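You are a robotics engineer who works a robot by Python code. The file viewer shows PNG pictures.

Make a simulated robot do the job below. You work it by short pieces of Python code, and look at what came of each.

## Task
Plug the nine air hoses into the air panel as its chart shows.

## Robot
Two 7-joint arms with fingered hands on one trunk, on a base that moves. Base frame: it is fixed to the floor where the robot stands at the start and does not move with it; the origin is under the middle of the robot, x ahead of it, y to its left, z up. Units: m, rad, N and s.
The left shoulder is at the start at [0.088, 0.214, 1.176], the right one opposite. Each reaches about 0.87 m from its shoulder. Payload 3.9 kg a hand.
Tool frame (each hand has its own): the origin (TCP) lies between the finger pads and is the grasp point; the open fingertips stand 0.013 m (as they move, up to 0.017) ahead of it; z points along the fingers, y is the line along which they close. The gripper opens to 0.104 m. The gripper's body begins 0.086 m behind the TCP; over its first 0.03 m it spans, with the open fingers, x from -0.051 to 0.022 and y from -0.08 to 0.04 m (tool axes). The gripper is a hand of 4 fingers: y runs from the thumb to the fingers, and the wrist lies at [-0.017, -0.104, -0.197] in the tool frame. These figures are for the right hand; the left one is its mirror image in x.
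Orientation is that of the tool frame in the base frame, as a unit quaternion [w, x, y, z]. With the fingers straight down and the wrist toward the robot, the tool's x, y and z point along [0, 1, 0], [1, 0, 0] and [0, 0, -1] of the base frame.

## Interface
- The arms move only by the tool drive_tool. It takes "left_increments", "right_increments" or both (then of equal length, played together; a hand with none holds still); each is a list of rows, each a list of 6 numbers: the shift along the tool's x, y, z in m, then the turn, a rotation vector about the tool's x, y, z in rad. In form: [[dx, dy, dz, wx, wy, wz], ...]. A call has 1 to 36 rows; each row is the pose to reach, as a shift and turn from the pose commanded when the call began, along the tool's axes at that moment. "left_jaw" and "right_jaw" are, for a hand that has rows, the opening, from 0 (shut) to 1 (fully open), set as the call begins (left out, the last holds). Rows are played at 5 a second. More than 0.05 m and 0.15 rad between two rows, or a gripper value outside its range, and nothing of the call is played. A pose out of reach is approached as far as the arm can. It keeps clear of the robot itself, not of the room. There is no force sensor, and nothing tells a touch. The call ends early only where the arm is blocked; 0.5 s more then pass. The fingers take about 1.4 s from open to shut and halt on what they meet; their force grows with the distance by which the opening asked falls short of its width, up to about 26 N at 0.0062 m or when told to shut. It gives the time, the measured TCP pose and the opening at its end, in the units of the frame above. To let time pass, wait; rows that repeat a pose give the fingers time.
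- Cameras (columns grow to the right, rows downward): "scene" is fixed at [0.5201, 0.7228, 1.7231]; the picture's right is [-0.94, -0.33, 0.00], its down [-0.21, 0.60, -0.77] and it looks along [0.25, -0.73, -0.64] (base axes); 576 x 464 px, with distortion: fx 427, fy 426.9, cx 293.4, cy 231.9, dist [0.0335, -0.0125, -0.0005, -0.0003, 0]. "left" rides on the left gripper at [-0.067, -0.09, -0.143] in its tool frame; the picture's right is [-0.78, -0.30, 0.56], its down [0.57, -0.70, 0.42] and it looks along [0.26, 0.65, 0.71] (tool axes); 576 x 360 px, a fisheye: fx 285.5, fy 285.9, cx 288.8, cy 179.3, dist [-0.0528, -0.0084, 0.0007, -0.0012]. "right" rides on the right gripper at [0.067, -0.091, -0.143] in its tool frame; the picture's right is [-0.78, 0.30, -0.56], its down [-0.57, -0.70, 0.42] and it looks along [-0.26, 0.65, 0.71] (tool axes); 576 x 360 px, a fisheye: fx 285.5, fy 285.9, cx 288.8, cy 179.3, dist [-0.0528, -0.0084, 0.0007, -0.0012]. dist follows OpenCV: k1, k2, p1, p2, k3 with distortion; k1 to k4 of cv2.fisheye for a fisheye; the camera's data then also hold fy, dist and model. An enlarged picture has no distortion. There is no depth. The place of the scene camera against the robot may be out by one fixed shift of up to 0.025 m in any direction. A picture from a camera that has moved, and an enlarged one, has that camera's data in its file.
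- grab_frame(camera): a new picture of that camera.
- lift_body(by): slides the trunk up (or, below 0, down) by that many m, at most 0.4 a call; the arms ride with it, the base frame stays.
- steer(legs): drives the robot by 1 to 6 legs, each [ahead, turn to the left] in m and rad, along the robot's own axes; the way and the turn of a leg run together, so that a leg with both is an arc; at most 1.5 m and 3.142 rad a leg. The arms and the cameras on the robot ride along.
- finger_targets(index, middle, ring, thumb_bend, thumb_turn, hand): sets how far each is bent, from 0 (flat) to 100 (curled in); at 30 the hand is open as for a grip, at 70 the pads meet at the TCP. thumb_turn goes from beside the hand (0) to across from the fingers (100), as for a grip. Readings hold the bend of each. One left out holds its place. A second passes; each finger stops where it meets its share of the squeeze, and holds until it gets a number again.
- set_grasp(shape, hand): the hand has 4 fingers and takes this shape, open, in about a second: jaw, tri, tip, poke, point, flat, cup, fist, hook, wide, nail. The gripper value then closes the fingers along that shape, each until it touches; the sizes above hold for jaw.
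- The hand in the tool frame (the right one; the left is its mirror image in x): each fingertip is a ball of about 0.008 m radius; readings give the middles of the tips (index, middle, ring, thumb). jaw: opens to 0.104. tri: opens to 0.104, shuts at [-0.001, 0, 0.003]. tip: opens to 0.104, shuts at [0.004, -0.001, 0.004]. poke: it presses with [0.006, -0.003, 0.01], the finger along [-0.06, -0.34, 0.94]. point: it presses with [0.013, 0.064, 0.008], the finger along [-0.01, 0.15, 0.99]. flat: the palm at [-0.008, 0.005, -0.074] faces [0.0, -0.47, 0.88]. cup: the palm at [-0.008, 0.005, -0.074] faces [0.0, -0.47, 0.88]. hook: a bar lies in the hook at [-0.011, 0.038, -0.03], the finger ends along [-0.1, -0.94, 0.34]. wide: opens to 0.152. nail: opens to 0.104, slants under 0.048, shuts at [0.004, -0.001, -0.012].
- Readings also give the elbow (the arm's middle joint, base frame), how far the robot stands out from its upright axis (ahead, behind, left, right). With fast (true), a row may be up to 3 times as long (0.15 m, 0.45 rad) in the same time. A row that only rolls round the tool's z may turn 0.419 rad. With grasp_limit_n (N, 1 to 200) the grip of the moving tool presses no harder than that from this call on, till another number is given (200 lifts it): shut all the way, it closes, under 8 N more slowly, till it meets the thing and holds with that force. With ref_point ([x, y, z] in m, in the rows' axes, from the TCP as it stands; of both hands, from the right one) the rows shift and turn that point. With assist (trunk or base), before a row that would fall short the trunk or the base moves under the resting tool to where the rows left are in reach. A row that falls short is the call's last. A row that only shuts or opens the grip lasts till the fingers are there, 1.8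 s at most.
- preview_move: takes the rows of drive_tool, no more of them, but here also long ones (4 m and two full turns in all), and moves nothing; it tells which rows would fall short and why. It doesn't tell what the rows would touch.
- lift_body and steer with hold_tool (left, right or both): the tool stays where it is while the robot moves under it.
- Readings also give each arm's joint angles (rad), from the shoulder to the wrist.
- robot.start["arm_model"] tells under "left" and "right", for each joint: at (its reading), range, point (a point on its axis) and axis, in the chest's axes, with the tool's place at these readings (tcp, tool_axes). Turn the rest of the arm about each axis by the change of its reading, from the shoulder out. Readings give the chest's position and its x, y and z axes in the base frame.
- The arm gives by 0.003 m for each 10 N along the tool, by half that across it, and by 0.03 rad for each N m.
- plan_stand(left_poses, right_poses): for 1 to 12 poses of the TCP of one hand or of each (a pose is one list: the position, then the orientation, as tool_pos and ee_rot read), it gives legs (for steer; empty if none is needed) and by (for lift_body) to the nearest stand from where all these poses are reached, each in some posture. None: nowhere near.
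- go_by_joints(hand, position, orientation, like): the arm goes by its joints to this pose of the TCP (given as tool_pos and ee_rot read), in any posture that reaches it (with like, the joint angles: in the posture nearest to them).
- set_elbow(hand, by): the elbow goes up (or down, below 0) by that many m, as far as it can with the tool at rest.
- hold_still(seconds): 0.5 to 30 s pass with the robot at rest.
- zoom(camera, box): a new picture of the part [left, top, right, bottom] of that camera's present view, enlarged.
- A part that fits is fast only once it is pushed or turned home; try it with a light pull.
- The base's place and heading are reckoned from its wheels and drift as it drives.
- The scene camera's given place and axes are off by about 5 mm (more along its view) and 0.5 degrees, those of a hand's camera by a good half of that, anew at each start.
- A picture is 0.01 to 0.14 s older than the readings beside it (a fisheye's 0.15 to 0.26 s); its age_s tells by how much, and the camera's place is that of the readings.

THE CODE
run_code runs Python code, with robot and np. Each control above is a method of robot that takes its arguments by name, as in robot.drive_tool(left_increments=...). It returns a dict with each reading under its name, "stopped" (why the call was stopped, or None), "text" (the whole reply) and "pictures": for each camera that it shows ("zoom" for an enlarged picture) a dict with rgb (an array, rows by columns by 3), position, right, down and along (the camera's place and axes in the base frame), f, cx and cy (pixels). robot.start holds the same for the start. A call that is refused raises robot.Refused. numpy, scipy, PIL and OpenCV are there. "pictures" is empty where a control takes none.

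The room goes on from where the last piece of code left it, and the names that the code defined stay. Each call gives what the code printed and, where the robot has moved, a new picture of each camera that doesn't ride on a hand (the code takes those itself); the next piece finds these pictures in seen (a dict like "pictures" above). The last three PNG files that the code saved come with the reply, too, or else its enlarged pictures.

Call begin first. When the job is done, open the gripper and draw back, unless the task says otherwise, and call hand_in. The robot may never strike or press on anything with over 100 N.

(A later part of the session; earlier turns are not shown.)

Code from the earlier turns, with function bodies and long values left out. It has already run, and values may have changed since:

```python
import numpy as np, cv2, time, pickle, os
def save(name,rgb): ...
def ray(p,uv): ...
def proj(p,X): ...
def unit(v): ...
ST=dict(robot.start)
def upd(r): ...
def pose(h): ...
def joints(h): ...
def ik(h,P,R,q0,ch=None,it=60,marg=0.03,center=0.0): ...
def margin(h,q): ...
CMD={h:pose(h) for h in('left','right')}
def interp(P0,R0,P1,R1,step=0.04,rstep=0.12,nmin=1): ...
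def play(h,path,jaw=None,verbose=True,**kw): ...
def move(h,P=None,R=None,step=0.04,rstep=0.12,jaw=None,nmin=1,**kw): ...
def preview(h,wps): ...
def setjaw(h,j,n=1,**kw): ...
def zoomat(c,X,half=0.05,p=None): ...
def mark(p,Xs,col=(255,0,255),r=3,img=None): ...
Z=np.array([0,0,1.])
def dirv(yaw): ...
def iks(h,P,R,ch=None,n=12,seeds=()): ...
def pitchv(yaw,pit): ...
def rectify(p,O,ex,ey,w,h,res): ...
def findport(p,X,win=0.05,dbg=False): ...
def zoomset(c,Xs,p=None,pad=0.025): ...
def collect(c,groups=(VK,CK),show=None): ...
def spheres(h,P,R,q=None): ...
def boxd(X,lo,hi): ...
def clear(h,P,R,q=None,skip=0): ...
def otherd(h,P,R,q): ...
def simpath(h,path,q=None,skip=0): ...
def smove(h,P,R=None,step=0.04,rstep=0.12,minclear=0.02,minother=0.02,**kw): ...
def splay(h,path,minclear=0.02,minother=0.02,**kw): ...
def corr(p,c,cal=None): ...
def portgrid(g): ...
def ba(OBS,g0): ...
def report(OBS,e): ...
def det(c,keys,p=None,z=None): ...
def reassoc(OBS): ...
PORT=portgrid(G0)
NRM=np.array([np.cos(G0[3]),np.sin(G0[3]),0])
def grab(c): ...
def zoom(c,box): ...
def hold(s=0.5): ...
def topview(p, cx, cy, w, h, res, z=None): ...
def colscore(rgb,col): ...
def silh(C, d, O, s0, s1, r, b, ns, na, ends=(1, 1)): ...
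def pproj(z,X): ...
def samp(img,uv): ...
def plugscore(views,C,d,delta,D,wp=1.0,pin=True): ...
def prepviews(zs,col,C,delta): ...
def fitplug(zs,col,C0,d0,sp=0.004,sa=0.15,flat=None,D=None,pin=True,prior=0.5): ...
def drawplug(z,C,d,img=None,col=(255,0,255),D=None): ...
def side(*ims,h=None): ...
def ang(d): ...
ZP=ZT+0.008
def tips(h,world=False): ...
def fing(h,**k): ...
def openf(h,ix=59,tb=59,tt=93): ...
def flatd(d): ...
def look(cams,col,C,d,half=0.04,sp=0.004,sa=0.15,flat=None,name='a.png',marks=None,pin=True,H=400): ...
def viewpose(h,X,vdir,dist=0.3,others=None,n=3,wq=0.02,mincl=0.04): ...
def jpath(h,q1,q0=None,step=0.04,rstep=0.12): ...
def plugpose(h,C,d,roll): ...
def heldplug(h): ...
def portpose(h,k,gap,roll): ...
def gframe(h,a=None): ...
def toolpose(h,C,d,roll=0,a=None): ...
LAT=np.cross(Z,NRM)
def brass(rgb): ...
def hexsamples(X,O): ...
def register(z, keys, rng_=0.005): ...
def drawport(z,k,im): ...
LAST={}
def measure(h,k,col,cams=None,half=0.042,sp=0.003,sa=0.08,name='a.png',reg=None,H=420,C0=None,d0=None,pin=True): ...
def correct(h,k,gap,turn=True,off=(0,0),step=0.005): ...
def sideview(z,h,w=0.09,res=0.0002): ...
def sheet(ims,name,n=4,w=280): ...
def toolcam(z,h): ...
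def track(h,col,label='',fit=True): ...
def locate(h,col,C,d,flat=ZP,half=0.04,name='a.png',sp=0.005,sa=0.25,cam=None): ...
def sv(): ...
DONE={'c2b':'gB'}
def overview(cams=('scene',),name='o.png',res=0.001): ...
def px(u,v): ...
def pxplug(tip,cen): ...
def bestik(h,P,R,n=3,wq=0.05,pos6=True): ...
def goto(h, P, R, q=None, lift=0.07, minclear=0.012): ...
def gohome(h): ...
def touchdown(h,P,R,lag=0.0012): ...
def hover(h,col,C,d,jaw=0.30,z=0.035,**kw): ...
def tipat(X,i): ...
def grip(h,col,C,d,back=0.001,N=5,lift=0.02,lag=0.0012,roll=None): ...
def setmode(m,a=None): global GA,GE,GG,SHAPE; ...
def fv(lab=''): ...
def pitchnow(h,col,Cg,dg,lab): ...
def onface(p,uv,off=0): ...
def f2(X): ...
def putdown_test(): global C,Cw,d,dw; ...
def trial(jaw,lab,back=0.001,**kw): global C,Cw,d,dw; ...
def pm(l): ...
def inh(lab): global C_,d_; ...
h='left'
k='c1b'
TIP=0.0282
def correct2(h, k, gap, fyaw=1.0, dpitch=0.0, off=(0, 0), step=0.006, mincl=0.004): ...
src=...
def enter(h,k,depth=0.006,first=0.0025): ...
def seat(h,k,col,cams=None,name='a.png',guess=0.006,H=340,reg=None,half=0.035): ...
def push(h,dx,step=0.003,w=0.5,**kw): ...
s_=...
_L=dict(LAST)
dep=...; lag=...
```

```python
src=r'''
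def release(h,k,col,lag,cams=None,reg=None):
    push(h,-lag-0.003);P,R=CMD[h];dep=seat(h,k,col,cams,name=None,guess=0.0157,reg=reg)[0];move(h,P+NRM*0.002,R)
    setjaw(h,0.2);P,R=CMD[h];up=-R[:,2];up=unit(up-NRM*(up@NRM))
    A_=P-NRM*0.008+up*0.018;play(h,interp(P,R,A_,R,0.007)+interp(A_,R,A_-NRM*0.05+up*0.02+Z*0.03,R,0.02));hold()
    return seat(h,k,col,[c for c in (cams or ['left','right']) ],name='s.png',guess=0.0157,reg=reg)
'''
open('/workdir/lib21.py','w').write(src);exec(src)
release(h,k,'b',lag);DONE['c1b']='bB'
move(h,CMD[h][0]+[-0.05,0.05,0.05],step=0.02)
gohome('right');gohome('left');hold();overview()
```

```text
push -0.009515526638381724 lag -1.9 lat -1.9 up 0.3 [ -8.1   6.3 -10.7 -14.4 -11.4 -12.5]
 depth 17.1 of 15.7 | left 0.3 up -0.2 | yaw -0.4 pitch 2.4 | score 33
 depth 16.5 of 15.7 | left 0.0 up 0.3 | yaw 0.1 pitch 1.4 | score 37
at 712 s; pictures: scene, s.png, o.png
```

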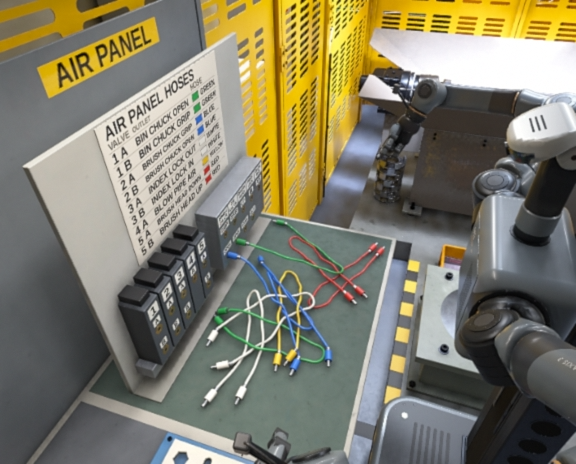

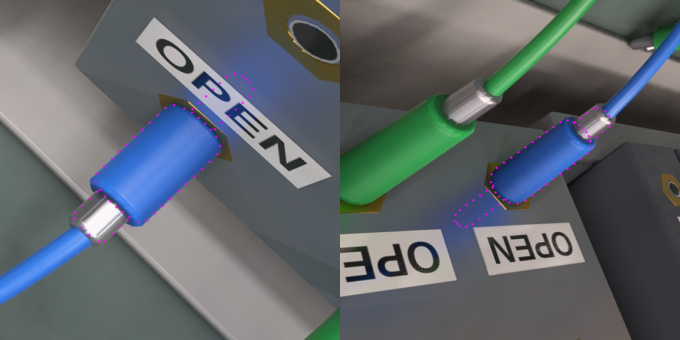

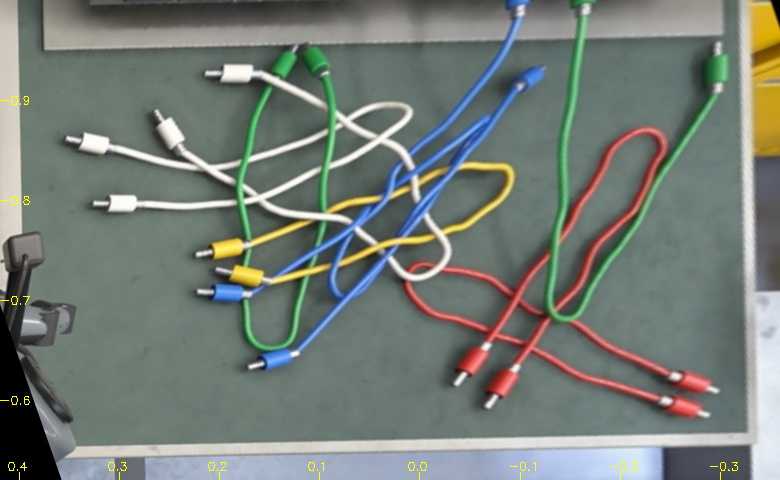

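```python
X=np.array([0.80,0.06,ZP])
Pv,Rv_,qv=viewpose('left',X,[-0.25,0.05,0.97],0.40)
print(splay('left',jpath('left',qv)));hold()
def topzoom(c,cx,cy,w,hh,res=0.0005,name='a.png',z=None):
    p=grab(c);Xs=np.array([[cx+a*hh/2,cy+b*w/2,ZP] for a in(-1,0,1) for b in(-1,0,1)]);uv=proj(p,Xs);H,W=p['rgb'].shape[:2]
    zz=zoom(c,np.r_[np.maximum(uv.min(0),0),np.minimum(uv.max(0),[W,H])]);im,G=topview(zz,cx,cy,w,hh,res,z=ZP if z is None else z);im=im.copy()
    for x_ in np.arange(0.5,1.0,0.05):
        r=int((cx+hh/2-x_)/res);cv2.line(im,(0,r),(8,r),(255,255,0),1);cv2.putText(im,'%.2f'%x_,(10,r+4),0,0.4,(255,255,0),1)
    for y_ in np.arange(-0.35,0.45,0.05):
        q=int((cy+w/2-y_)/res);cv2.line(im,(q,im.shape[0]-8),(q,im.shape[0]),(255,255,0),1);cv2.putText(im,'%.2f'%y_,(q-14,im.shape[0]-10),0,0.4,(255,255,0),1)
    if name: save(name,im)
    TZ.update(cx=cx,cy=cy,w=w,hh=hh,res=res,z=zz);return im
TZ={}
def tz(u,v): return np.array([TZ['cx']+TZ['hh']/2-v*TZ['res'],TZ['cy']+TZ['w']/2-u*TZ['res'],ZP])
topzoom('left',0.81,0.06,0.44,0.32,0.0005);
```

```text
view left cost 0.001 dir [-0.25  0.05  0.97] dist 0.40 q [ 1.15  1.27 -0.65  2.09 -1.39  1.74 -1.06] P [0.657 0.083 1.069]
True
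at 717 s; pictures: scene, a.png
```

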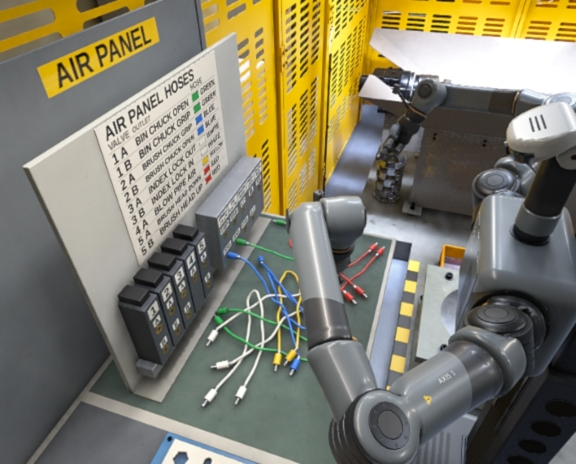

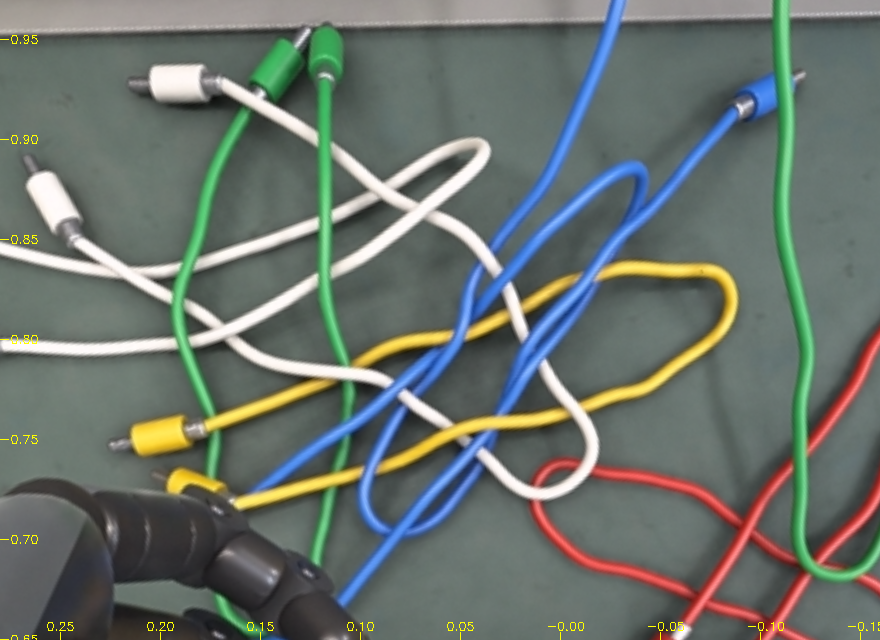

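```python
gohome('left')
setmode('tip',12);h='right'
Cg=tz(593,445);print(Cg);dg=dirv(0)
upd(robot.set_grasp(shape='tip',hand=h));setjaw(h,0.17,grasp_limit_n=200)
P,R=toolpose(h,Cg,dg,0);print(goto(h,P+Z*0.035,R),joints(h));hold()
za=zoomat(h,Cg,0.05);zb=zoomat('scene',Cg,0.06)
pts=np.array([Cg+Z*dz for dz in (-0.005,0,0.005,0.01)])
save('a.png',side(mark(za,pts),mark(zb,pts),h=500))
```

```text
[ 0.7475 -0.0165  0.86  ]
True [ 1.927  0.417 -1.899  1.433 -1.316  1.696 -0.045]
at 731 s; pictures: scene, a.png
```

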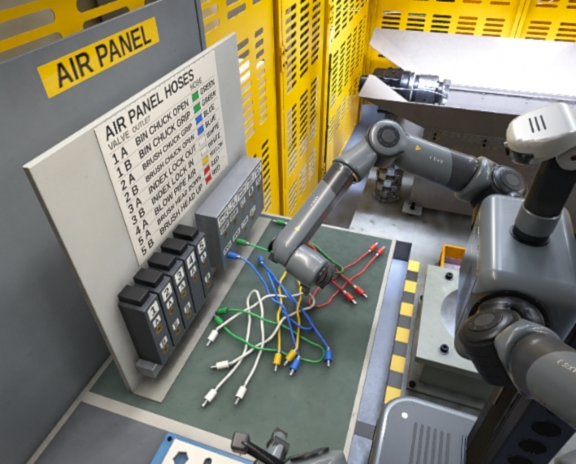

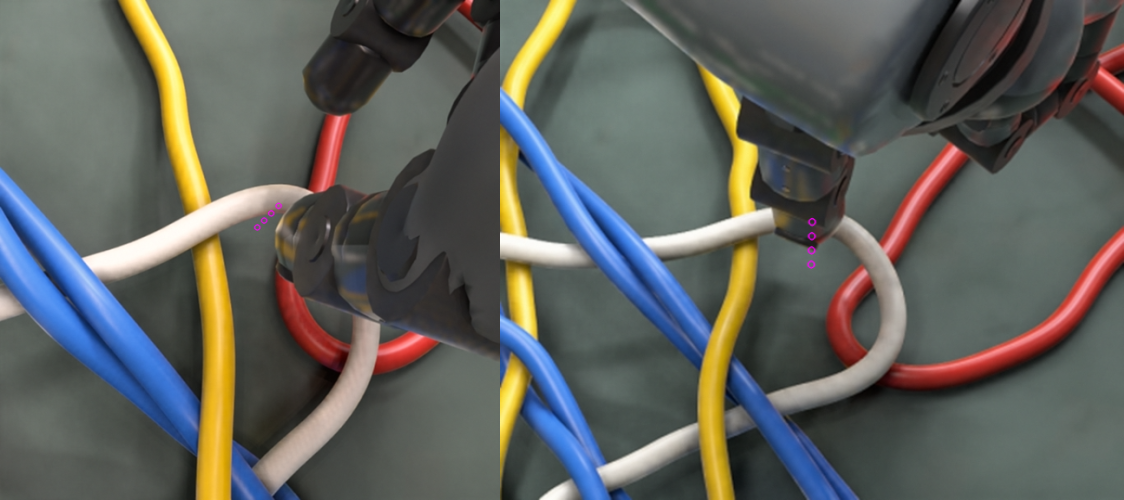

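```python
src=r'''
def hosept(za,uv,others,col,zr=(0.852,1.05)):
    d_=ray(za,uv);zz=np.arange(zr[0],zr[1],0.0005);X=za['position']+d_*((zz-za['position'][2])/d_[2])[:,None];tot=np.zeros(len(zz))
    for z in others:
        m=(colscore(z['rgb'],col)>0.5).astype(np.uint8);dt=cv2.distanceTransform(m,cv2.DIST_L2,5)-cv2.distanceTransform(1-m,cv2.DIST_L2,5)
        uv2=proj(z,X).astype(np.float32);sc=z['f']/((X-z['position'])@z['along'])
        tot+=np.clip(cv2.remap(dt,uv2[None,:,0],uv2[None,:,1],cv2.INTER_LINEAR,borderValue=-50)[0]/sc,-0.005,0.004)
    i=tot.argmax();return X[i],round(float(tot[i]/len(others)*1e3),1)
'''
open('/workdir/lib22.py','w').write(src);exec(src)
sc=za['rgb'].shape[0]/500
for uv in ((150,250),(205,222),(262,201),(300,201),(360,345),(325,415)): print(uv,hosept(za,np.array(uv)*sc,[TZ['z']],'w',(0.852,0.9)))
save('a.png',za['rgb'][::8,::8])
```

```text
(150, 250) (array([ 0.7699, -0.0068,  0.8525]), 3.3)
(205, 222) (array([ 0.759 , -0.0159,  0.852 ]), 3.0)
(262, 201) (array([ 0.7527, -0.0143,  0.8755]), 0.5)
(300, 201) (array([ 0.7499, -0.0088,  0.893 ]), 1.3)
(360, 345) (array([0.7234, 0.0071, 0.8645]), 3.2)
(325, 415) (array([0.7266, 0.0201, 0.856 ]), 2.9)
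at 731 s; pictures: a.png
```

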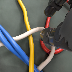

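```python
setjaw(h,0.26)
Cg=np.array([0.744,-0.014,0.868]);P,R=toolpose(h,Cg,dg,0);move(h,P+Z*0.02,R);move(h,P,R,step=0.007)
za=zoomat(h,Cg,0.05);setjaw(h,0.0,grasp_limit_n=12);hold();print(tips(h),ST[h+'_gripper_width'])
zb=zoomat(h,Cg,0.05)
P1=P+np.array([-0.03,-0.025,0.035]);move(h,P1,R,step=0.008);hold()
zc=zoomat(h,P1,0.08);sheet([za['rgb'],zb['rgb'],zc['rgb']],'a.png',3,330)
zs_=zoom('scene',[190,215,400,425]);save('b.png',zs_['rgb'])
```

```text
[[ 0.0067  0.006   0.0052]
 [ 0.0004 -0.0103  0.004 ]] 0.0001
at 739 s; pictures: scene, a.png, b.png
```

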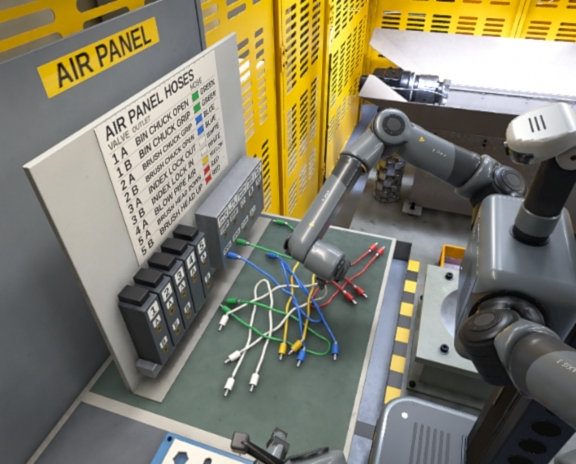

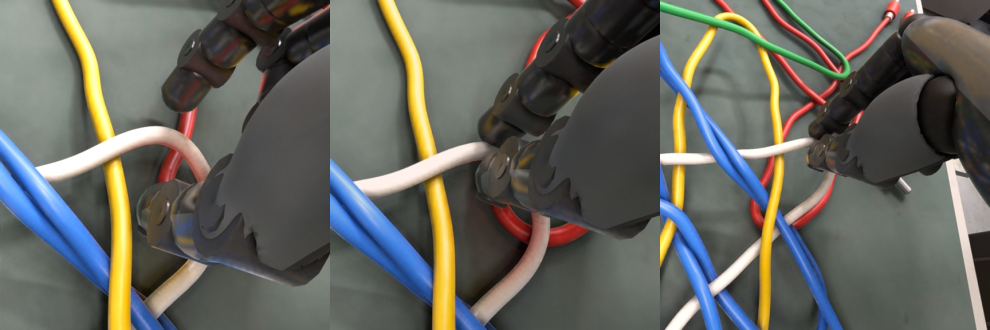

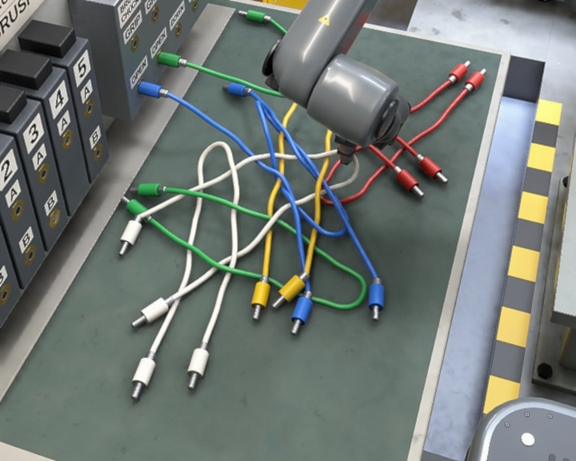

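```python
ims=[]
def sview(): return zoom('scene',[190,215,400,425])['rgb']
for dP in ([-0.045,0.0,0.025],[-0.04,0.0,0.03]):
    move(h,CMD[h][0]+dP,R,step=0.008);hold();print(pose(h)[0]-CMD[h][0],tips(h).ravel());ims.append(sview())
save('a.png',side(*ims))
```

```text
[ 0.0014 -0.0008 -0.0001] [ 0.0072  0.0052  0.0051  0.0003 -0.0109  0.0034]
[0.001  0.0004 0.0001] [ 0.0073  0.0039  0.0043  0.0003 -0.0109  0.0034]
at 743 s; pictures: scene, a.png
```

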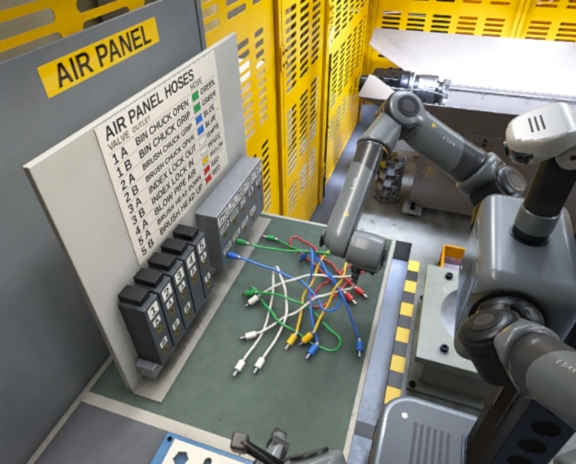

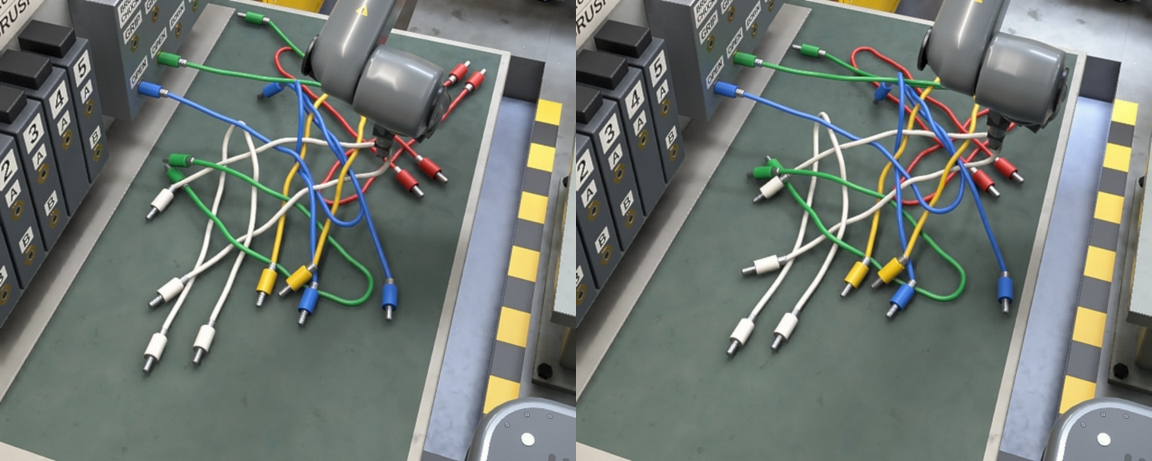

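```python
ims=[]
def sview(box=(170,150,420,425)): return zoom('scene',list(box))['rgb']
for Cn,roll in (((0.66,0.0,1.02),45),((0.69,0.04,1.09),75)):
    P,R=toolpose(h,Cn,dirv(10),roll);print(smove(h,P,R,step=0.01,rstep=0.08),joints(h));hold();print(pose(h)[0]-CMD[h][0],tips(h).ravel());ims.append(sview())
save('a.png',side(*ims,h=560))
```

```text
True [ 1.864  1.173 -1.552  2.079 -1.14   1.3   -0.227]
[-0.0016 -0.0013 -0.0011] [ 0.0073  0.0039  0.0043  0.0003 -0.0109  0.0034]
True [ 1.642  1.302 -1.403  2.014 -0.829  1.03  -0.539]
[-0.0006 -0.0016 -0.0014] [ 0.0073  0.0039  0.0043  0.0003 -0.0109  0.0034]
at 751 s; pictures: scene, a.png
```

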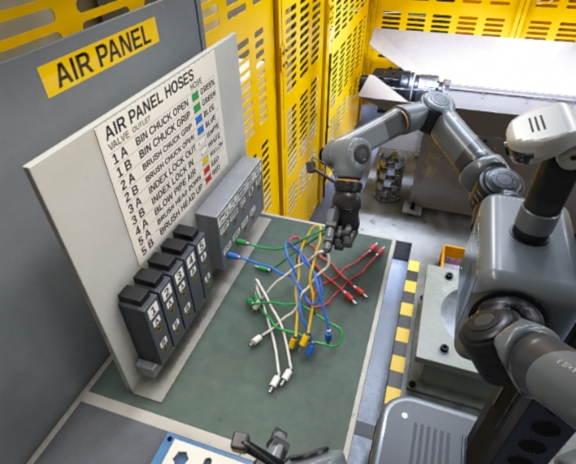

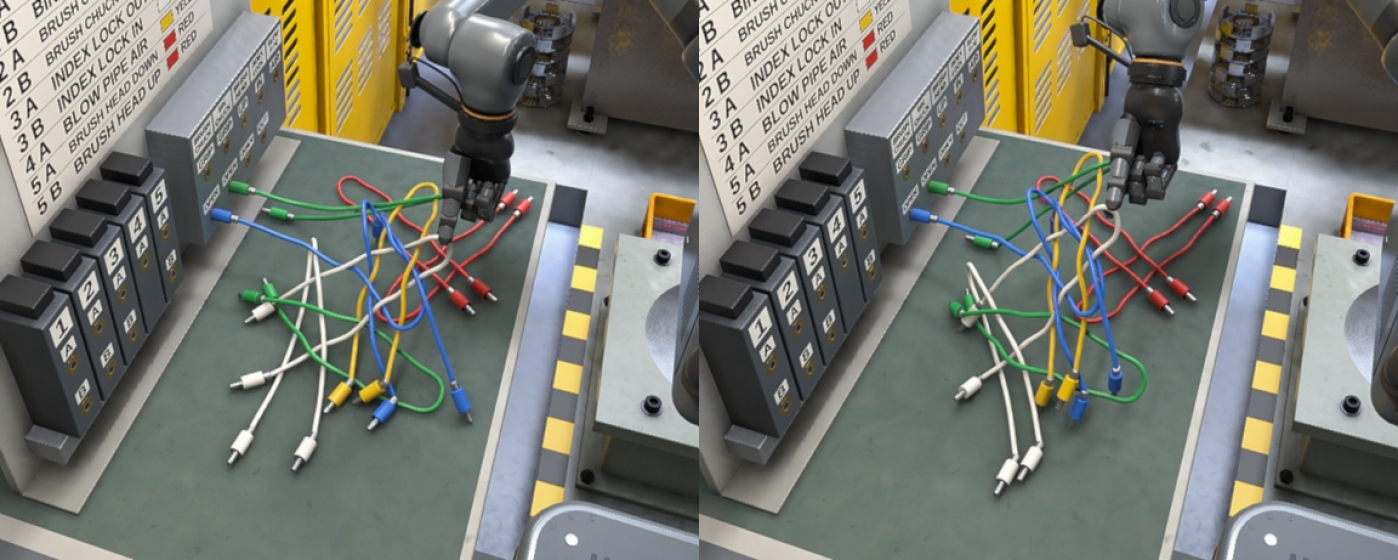

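```python
X=np.array([0.75,0.05,0.96])
Pv,Rv_,qv=viewpose('left',X,[-0.35,0.85,0.35],0.48)
print(splay('left',jpath('left',qv)));hold()
def upright(c,X,w,hh,res,name=None,z=None):
    z=z or zoomat(c,X,max(w,hh)/2*1.15);v=unit(np.array(X)-z['position']);ex=unit(np.cross(v,Z));ey=np.cross(v,ex)
    im,G=rectify(z,X,ex,ey,w,hh,res)
    if name: save(name,im)
    return im,G,z
im,G1,zL=upright('left',X,0.46,0.34,0.0005,'a.png')
zS=zoom('scene',[215,205,375,400]);save('b.png',cv2.resize(zS['rgb'],None,fx=1.6,fy=1.6,interpolation=cv2.INTER_CUBIC))
```

```text
view left cost 0.009 dir [-0.27  0.89  0.37] dist 0.44 q [ 0.74  2.12 -1.06  1.91  0.05  0.92  0.81] P [0.768 0.337 1.074]
True
at 762 s; pictures: scene, a.png, b.png
```

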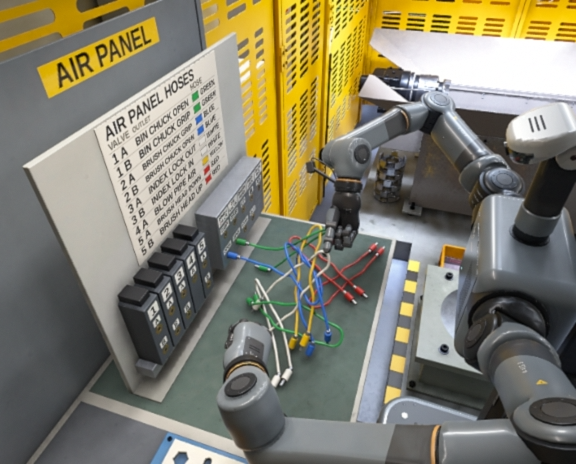

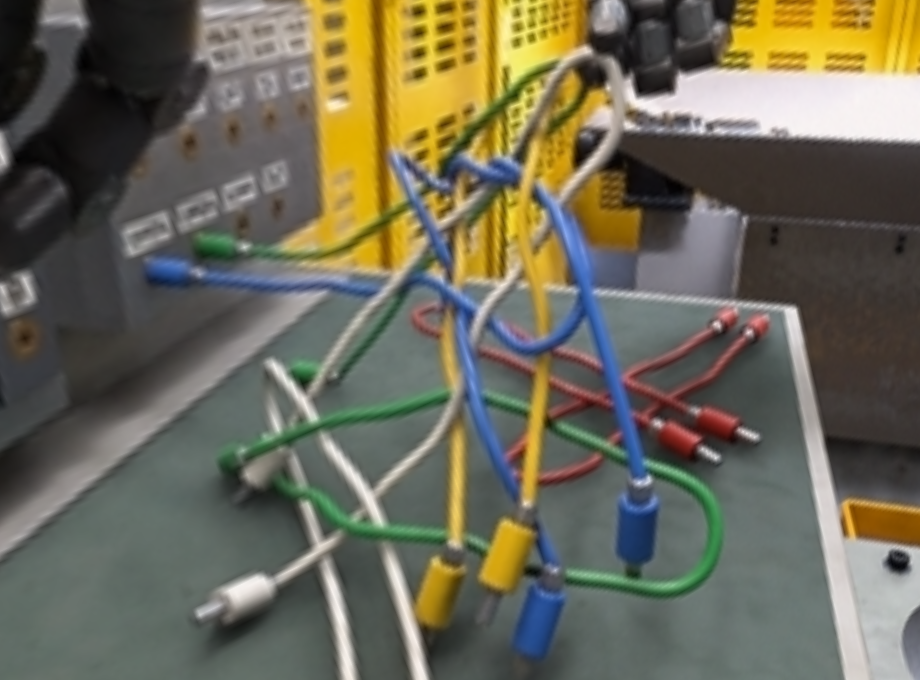

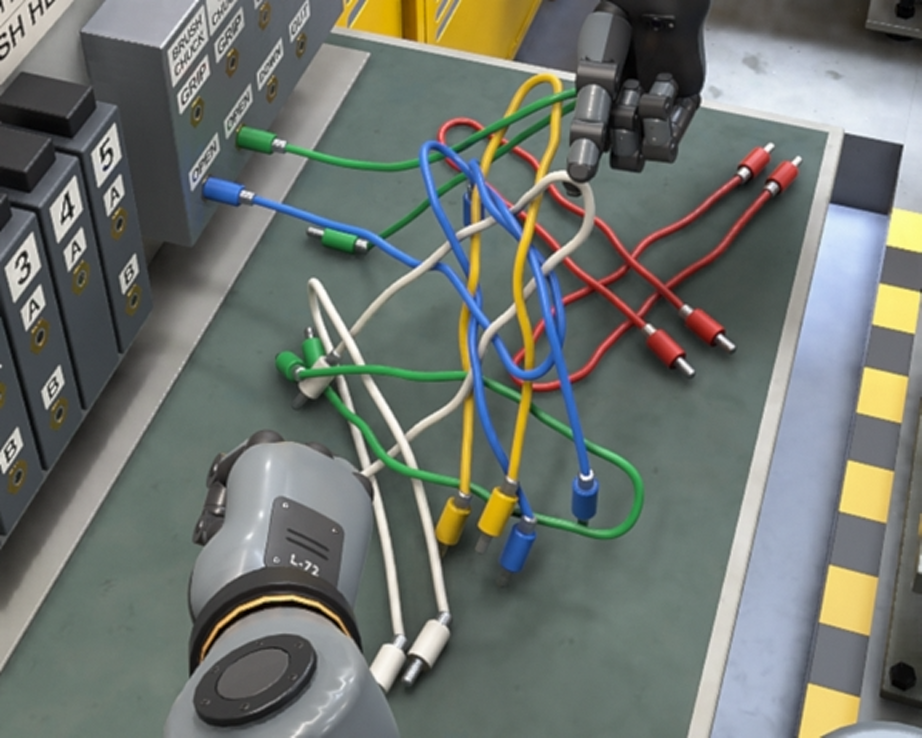

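```python
ims=[];ims2=[]
smove('left',CMD['left'][0]+[-0.02,0.08,0.03])
for Cn in ((0.71,0.06,1.14),(0.72,0.08,1.19)):
    P,R=toolpose(h,Cn,dirv(10),80);print(smove(h,P,R,step=0.008,rstep=0.08),joints(h));hold();print(pose(h)[0]-CMD[h][0],tips(h).ravel())
    ims.append(zoom('scene',[205,170,385,400])['rgb']);ims2.append(upright('left',np.array([0.76,0.05,1.0]),0.46,0.42,0.0008)[0])
save('a.png',side(*ims,h=576));save('b.png',side(*ims2))
```

```text
True [ 1.66   1.234 -1.34   1.895 -0.733  1.061 -0.552]
[-0.0006 -0.001   0.0002] [ 0.0073  0.0039  0.0043  0.0003 -0.0109  0.0034]
True [ 1.766  1.148 -1.33   1.768 -0.688  1.134 -0.508]
[0.0005 0.0003 0.0007] [ 0.0073  0.0039  0.0043  0.0003 -0.0109  0.0034]
at 771 s; pictures: scene, a.png, b.png
```

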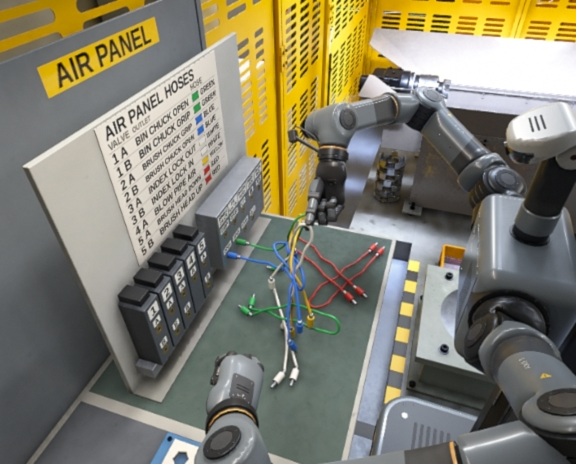

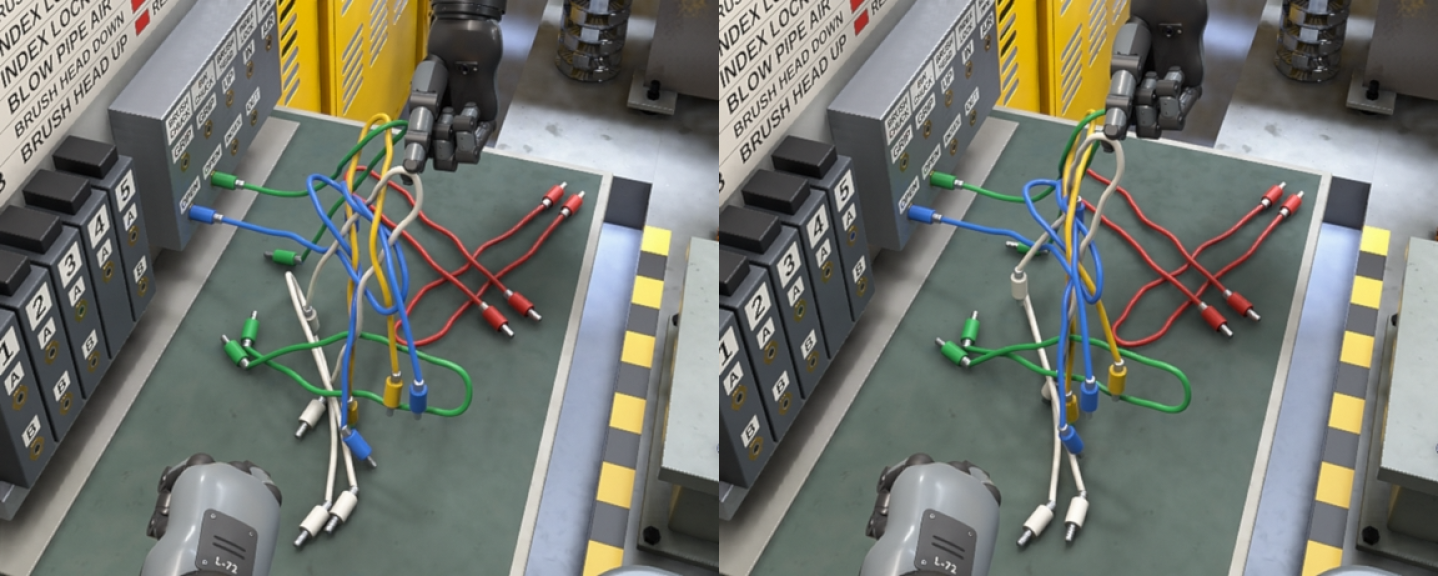

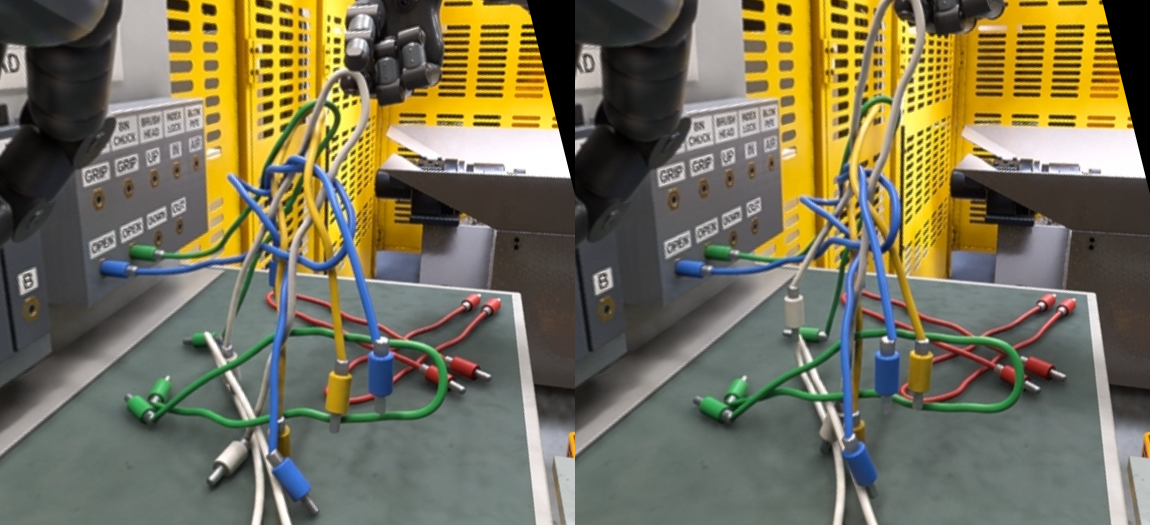

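```python
ims=[];ims2=[]
for Cn in ((0.72,0.08,1.25),(0.72,0.08,1.31)):
    P,R=toolpose(h,Cn,dirv(10),80);print(smove(h,P,R,step=0.008,rstep=0.08),joints(h));hold();print(pose(h)[0]-CMD[h][0],tips(h).ravel())
    ims.append(zoom('scene',[205,170,385,400])['rgb']);ims2.append(upright('left',np.array([0.76,0.05,1.04]),0.44,0.48,0.0008)[0])
save('a.png',side(ims2[0],ims2[1],ims[1],h=560))
```

```text
True [ 1.873  1.122 -1.309  1.649 -0.621  1.248 -0.48 ]
[-0.0001 -0.0009  0.001 ] [ 0.0073  0.0039  0.0043  0.0003 -0.0109  0.0034]
True [ 1.96   1.068 -1.274  1.492 -0.585  1.375 -0.449]
[-0.0004 -0.0006  0.0011] [ 0.0073  0.0039  0.0043  0.0003 -0.0109  0.0034]
at 779 s; pictures: scene, a.png
```

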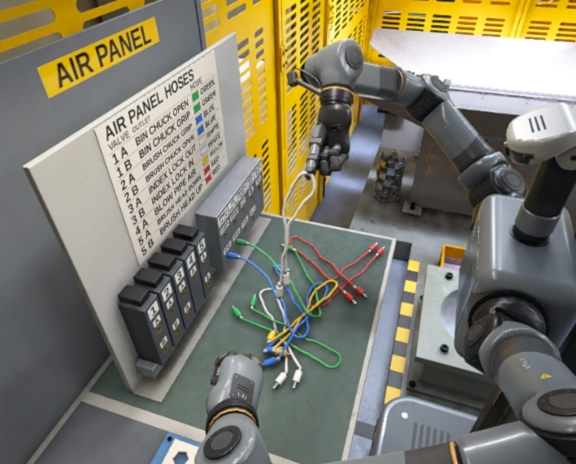

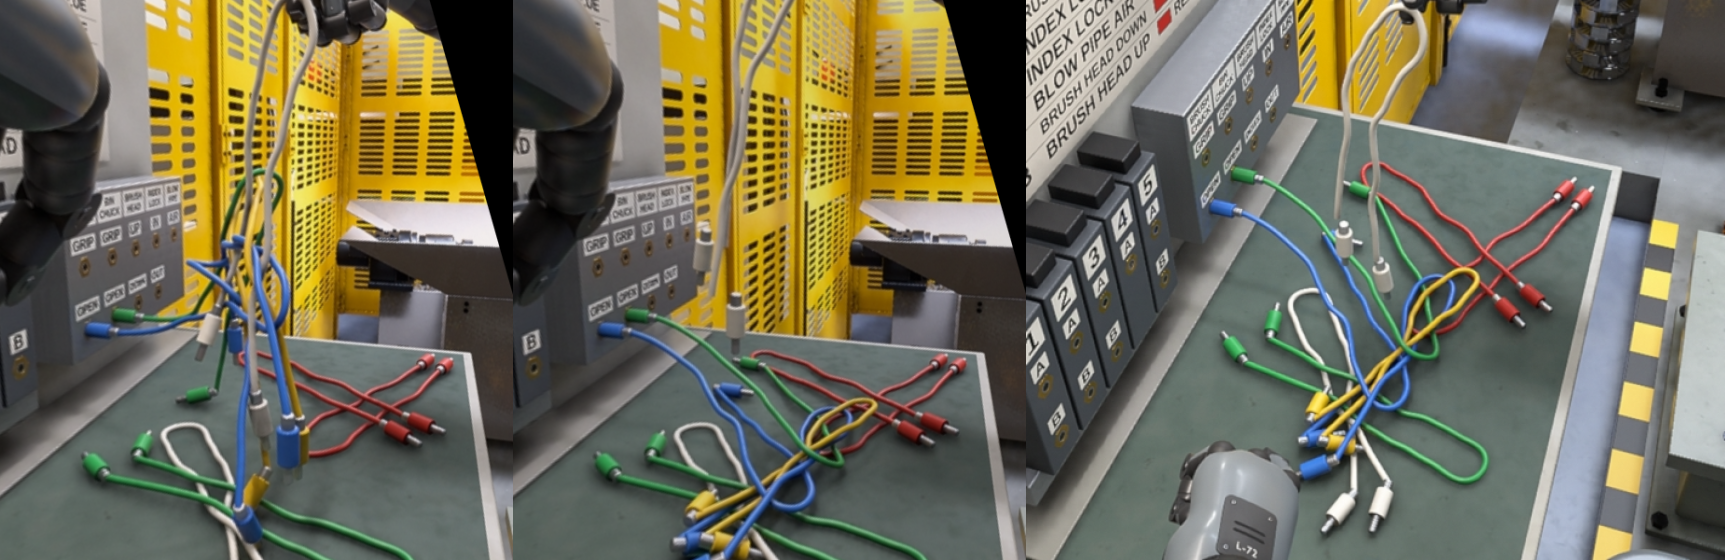

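```python
gohome('left');hold()
for yaw,roll in ((10,80),(45,50),(70,30),(85,10),(-40,80)):
    out=[]
    for Cn in ((0.86,0.34,1.25),(0.86,0.34,1.16),(0.72,0.34,1.06),(0.60,0.33,0.89)):
        P,R=toolpose('right',Cn,dirv(yaw),roll);q,e=ik('right',P,R,joints('right'),center=0.2);out.append('%.3f/%.2f/%.2f/%.2f'%(e,margin('right',q),clear('right',P,R,q)[0],otherd('right',P,R,q)))
    print(yaw,roll,out)
overview(('scene',))
```

```text
10 80 ['0.044/0.03/0.06/0.24', '0.010/0.03/0.06/0.22', '0.000/0.69/0.16/0.13', '0.000/0.62/-0.00/0.21']
45 50 ['0.140/0.03/0.05/0.25', '0.180/0.03/0.05/0.23', '0.000/0.18/0.16/0.12', '0.000/0.37/0.02/0.13']
70 30 ['0.201/0.03/0.09/0.25', '0.160/0.03/0.07/0.22', '0.008/0.05/0.16/0.11', '0.000/0.21/0.02/0.06']
85 10 ['0.164/0.03/0.10/0.23', '0.150/0.03/0.09/0.19', '0.000/0.22/0.17/0.10', '0.000/0.17/0.03/0.09']
-40 80 ['0.000/0.26/0.15/0.20', '0.000/0.45/0.10/0.16', '0.000/0.56/0.15/0.10', '0.000/0.28/-0.00/0.19']
at 791 s; pictures: scene, o.png
```

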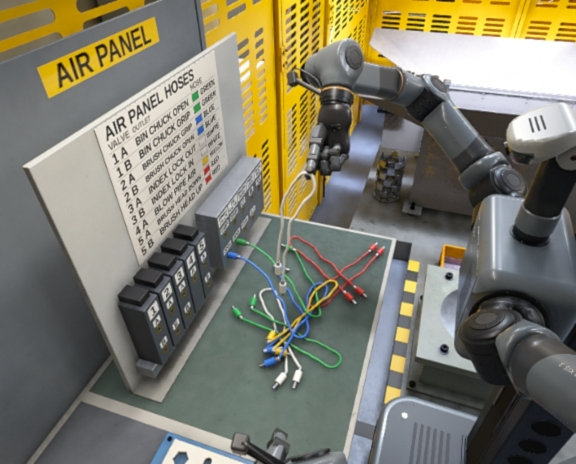

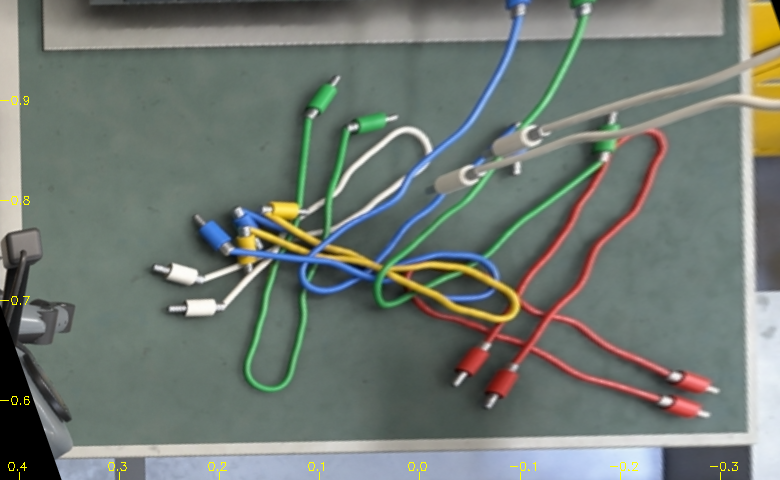

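```python
h='right';ims=[]
P,R=toolpose(h,(0.83,0.335,1.27),dirv(-50),75);print(smove(h,P,R,step=0.02,rstep=0.08));hold(1.5)
ims.append(zoom('scene',[120,200,380,464])['rgb'])
path=[];cur=CMD[h]
for Cn,roll in (((0.83,0.335,1.19),75),((0.78,0.335,1.14),70),((0.71,0.335,1.06),60)):
    nx=toolpose(h,Cn,dirv(-50),roll);path+=interp(*cur,*nx,0.012,0.08);cur=nx
print(splay(h,path));hold();ims.append(zoom('scene',[120,200,380,464])['rgb']);save('a.png',side(*ims))
```

```text
NOT MOVED right hand would fall short: row 13, 14, 15 (row 13: the arm would meet the robot's body; short by 0.006 m and 0.017 rad; the last pose is in reach with the trunk moved by 0.15 m; with assist the robot looks for a place from which the rows are in reach)
right fingertips at the last pose, as now bent (base frame): [[0.829, 0.333, 1.264], [0.772, 0.321, 1.291], [0.759, 0.335, 1.299], [0.831, 0.339, 1.28]] {'err': np.float64(0.0431), 'marg': 0.03, 'clear': (0.175, (3, 1)), 'other': 0.184, 'jump': 0.85, 'q': array([ 2.36, -0.26, -2.23,  0.06, -0.28,  1.37,  0.43])}
False
NOT MOVED right hand would fall short: row 24, 25, 26, 27, 28, 29, 30, 31, 32, 33, 34, 35, 36 (row 24: the arm would meet the robot's body; short by 0.013 m and 0.035 rad; another posture of the arm reaches the last pose; with assist the robot looks for a place from which the rows are in reach)
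right fingertips at the last pose, as now bent (base frame): [[0.747, 0.332, 1.099], [0.694, 0.324, 1.134], [0.682, 0.338, 1.141], [0.751, 0.339, 1.113]] {'err': np.float64(0.0), 'marg': 0.35, 'clear': (0.143, (2, 0)), 'other': 0.091, 'jump': 0.13, 'q': array([ 2.14, -0.05, -1.43,  0.9 , -1.28,  1.26,  1.02])}
False
at 797 s; pictures: scene, a.png
```

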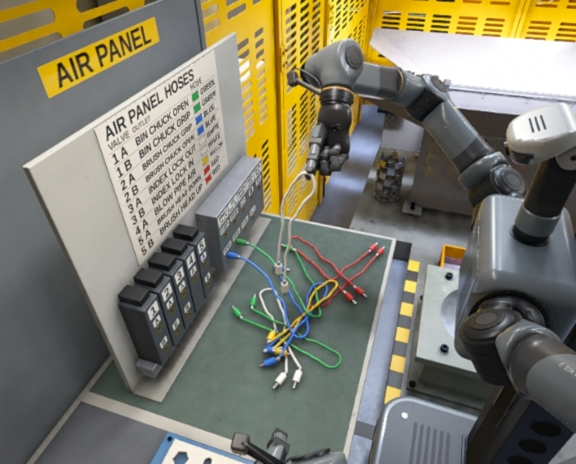

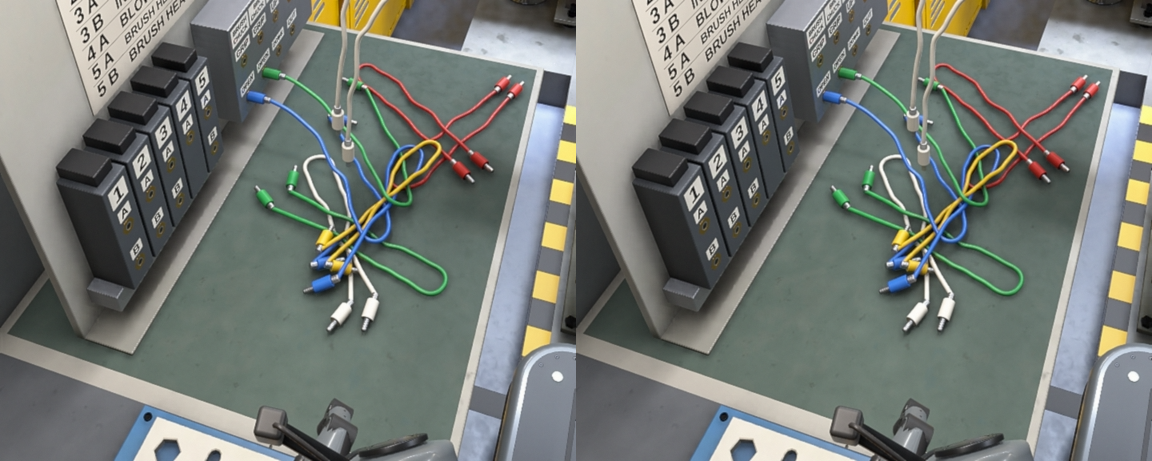

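```python
for yaw in (-25,-10,5):
    wps=[toolpose(h,Cn,dirv(yaw),roll) for Cn,roll in (((0.81,0.325,1.25),85),((0.81,0.325,1.19),85),((0.77,0.33,1.14),80),((0.70,0.33,1.06),70),((0.63,0.33,0.97),55),((0.575,0.33,0.895),40))]
    path=[];cur=CMD[h]
    for w in wps: path+=interp(*cur,*w,0.04,0.15);cur=w
    print(yaw,len(path),preview(h,path)['text'][:330].split('right fingertips')[0],simpath(h,path))
```

```text
-25 20 right hand would fall short: row 19, 20 (row 19: the arm would meet the robot's body; short by 0.021 m and 0.052 rad; no clear posture reaches the last pose from here; it does with the tool turned by [0.14, 0.157, 0.157] rad about the base axes; with assist the robot looks for a place from which the rows are in reach)
right fing {'err': np.float64(0.0), 'marg': 0.16, 'clear': (0.024, (0, 0)), 'other': 0.099, 'jump': 0.16, 'q': array([ 2.  , -0.25, -1.56,  1.01, -1.17,  1.27,  0.75])}
-10 20 right hand would fall short: row 20 (row 20: the arm would meet the robot's body; short by 0.032 m and 0.087 rad; no clear posture reaches the last pose from here; it does with the tool turned by [0.227, -0.122, 0.0] rad about the base axes; with assist the robot looks for a place from which the rows are in reach)
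right fingerti {'err': np.float64(0.0), 'marg': 0.2, 'clear': (0.024, (0, 0)), 'other': 0.108, 'jump': 0.16, 'q': array([ 2.  , -0.2 , -1.57,  1.07, -1.16,  1.24,  0.49])}
5 20 right hand would fall short: row 20 (row 20: the arm would meet the robot's body; short by 0.011 m and 0.035 rad; the last pose is in reach with the trunk moved by -0.05 m; with assist the robot looks for a place from which the rows are in reach)
 {'err': np.float64(0.0), 'marg': 0.24, 'clear': (0.024, (0, 0)), 'other': 0.115, 'jump': 0.22, 'q': array([ 2.  , -0.16, -1.59,  1.11, -1.15,  1.22,  0.22])}
at 798 s; pictures: scene
```

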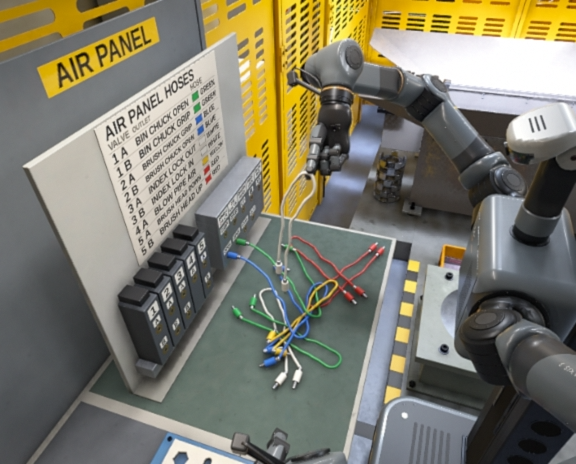

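```python
import glob, os
for f in sorted(glob.glob('/workdir/lib*.py'),key=lambda s:int(''.join(c for c in os.path.basename(s) if c.isdigit()) or 0)):
    print('#####',f,os.path.getsize(f))
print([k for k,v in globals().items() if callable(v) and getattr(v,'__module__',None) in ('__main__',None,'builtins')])
```

```text
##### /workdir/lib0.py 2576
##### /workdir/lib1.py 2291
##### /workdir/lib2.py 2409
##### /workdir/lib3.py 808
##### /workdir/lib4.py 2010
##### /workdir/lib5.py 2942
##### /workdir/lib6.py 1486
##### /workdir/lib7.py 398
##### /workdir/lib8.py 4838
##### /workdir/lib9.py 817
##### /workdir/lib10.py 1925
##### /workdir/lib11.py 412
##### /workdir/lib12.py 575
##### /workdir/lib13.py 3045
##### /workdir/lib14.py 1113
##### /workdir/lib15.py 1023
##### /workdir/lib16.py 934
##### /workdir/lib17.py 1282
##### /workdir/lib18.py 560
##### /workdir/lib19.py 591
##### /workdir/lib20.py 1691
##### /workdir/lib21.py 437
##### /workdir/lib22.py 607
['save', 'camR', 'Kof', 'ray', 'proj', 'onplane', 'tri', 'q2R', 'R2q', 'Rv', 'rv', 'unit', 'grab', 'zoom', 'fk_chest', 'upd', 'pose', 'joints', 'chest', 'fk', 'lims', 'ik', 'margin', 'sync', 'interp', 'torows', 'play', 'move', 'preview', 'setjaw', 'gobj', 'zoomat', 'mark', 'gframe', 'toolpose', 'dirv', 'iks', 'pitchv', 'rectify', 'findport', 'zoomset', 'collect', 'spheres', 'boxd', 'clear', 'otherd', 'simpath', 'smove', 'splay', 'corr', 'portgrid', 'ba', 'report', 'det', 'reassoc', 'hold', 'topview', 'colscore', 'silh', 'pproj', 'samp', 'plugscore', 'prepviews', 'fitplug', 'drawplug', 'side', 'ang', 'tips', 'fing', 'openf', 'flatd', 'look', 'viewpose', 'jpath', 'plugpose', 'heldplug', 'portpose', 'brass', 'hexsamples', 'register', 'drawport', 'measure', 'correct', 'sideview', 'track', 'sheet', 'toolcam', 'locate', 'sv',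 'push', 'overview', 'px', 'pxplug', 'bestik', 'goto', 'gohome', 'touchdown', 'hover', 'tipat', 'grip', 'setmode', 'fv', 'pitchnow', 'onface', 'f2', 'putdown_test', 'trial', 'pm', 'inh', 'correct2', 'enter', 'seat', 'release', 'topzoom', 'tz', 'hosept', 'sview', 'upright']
at 798 s; pictures: none, as the robot has not moved
```

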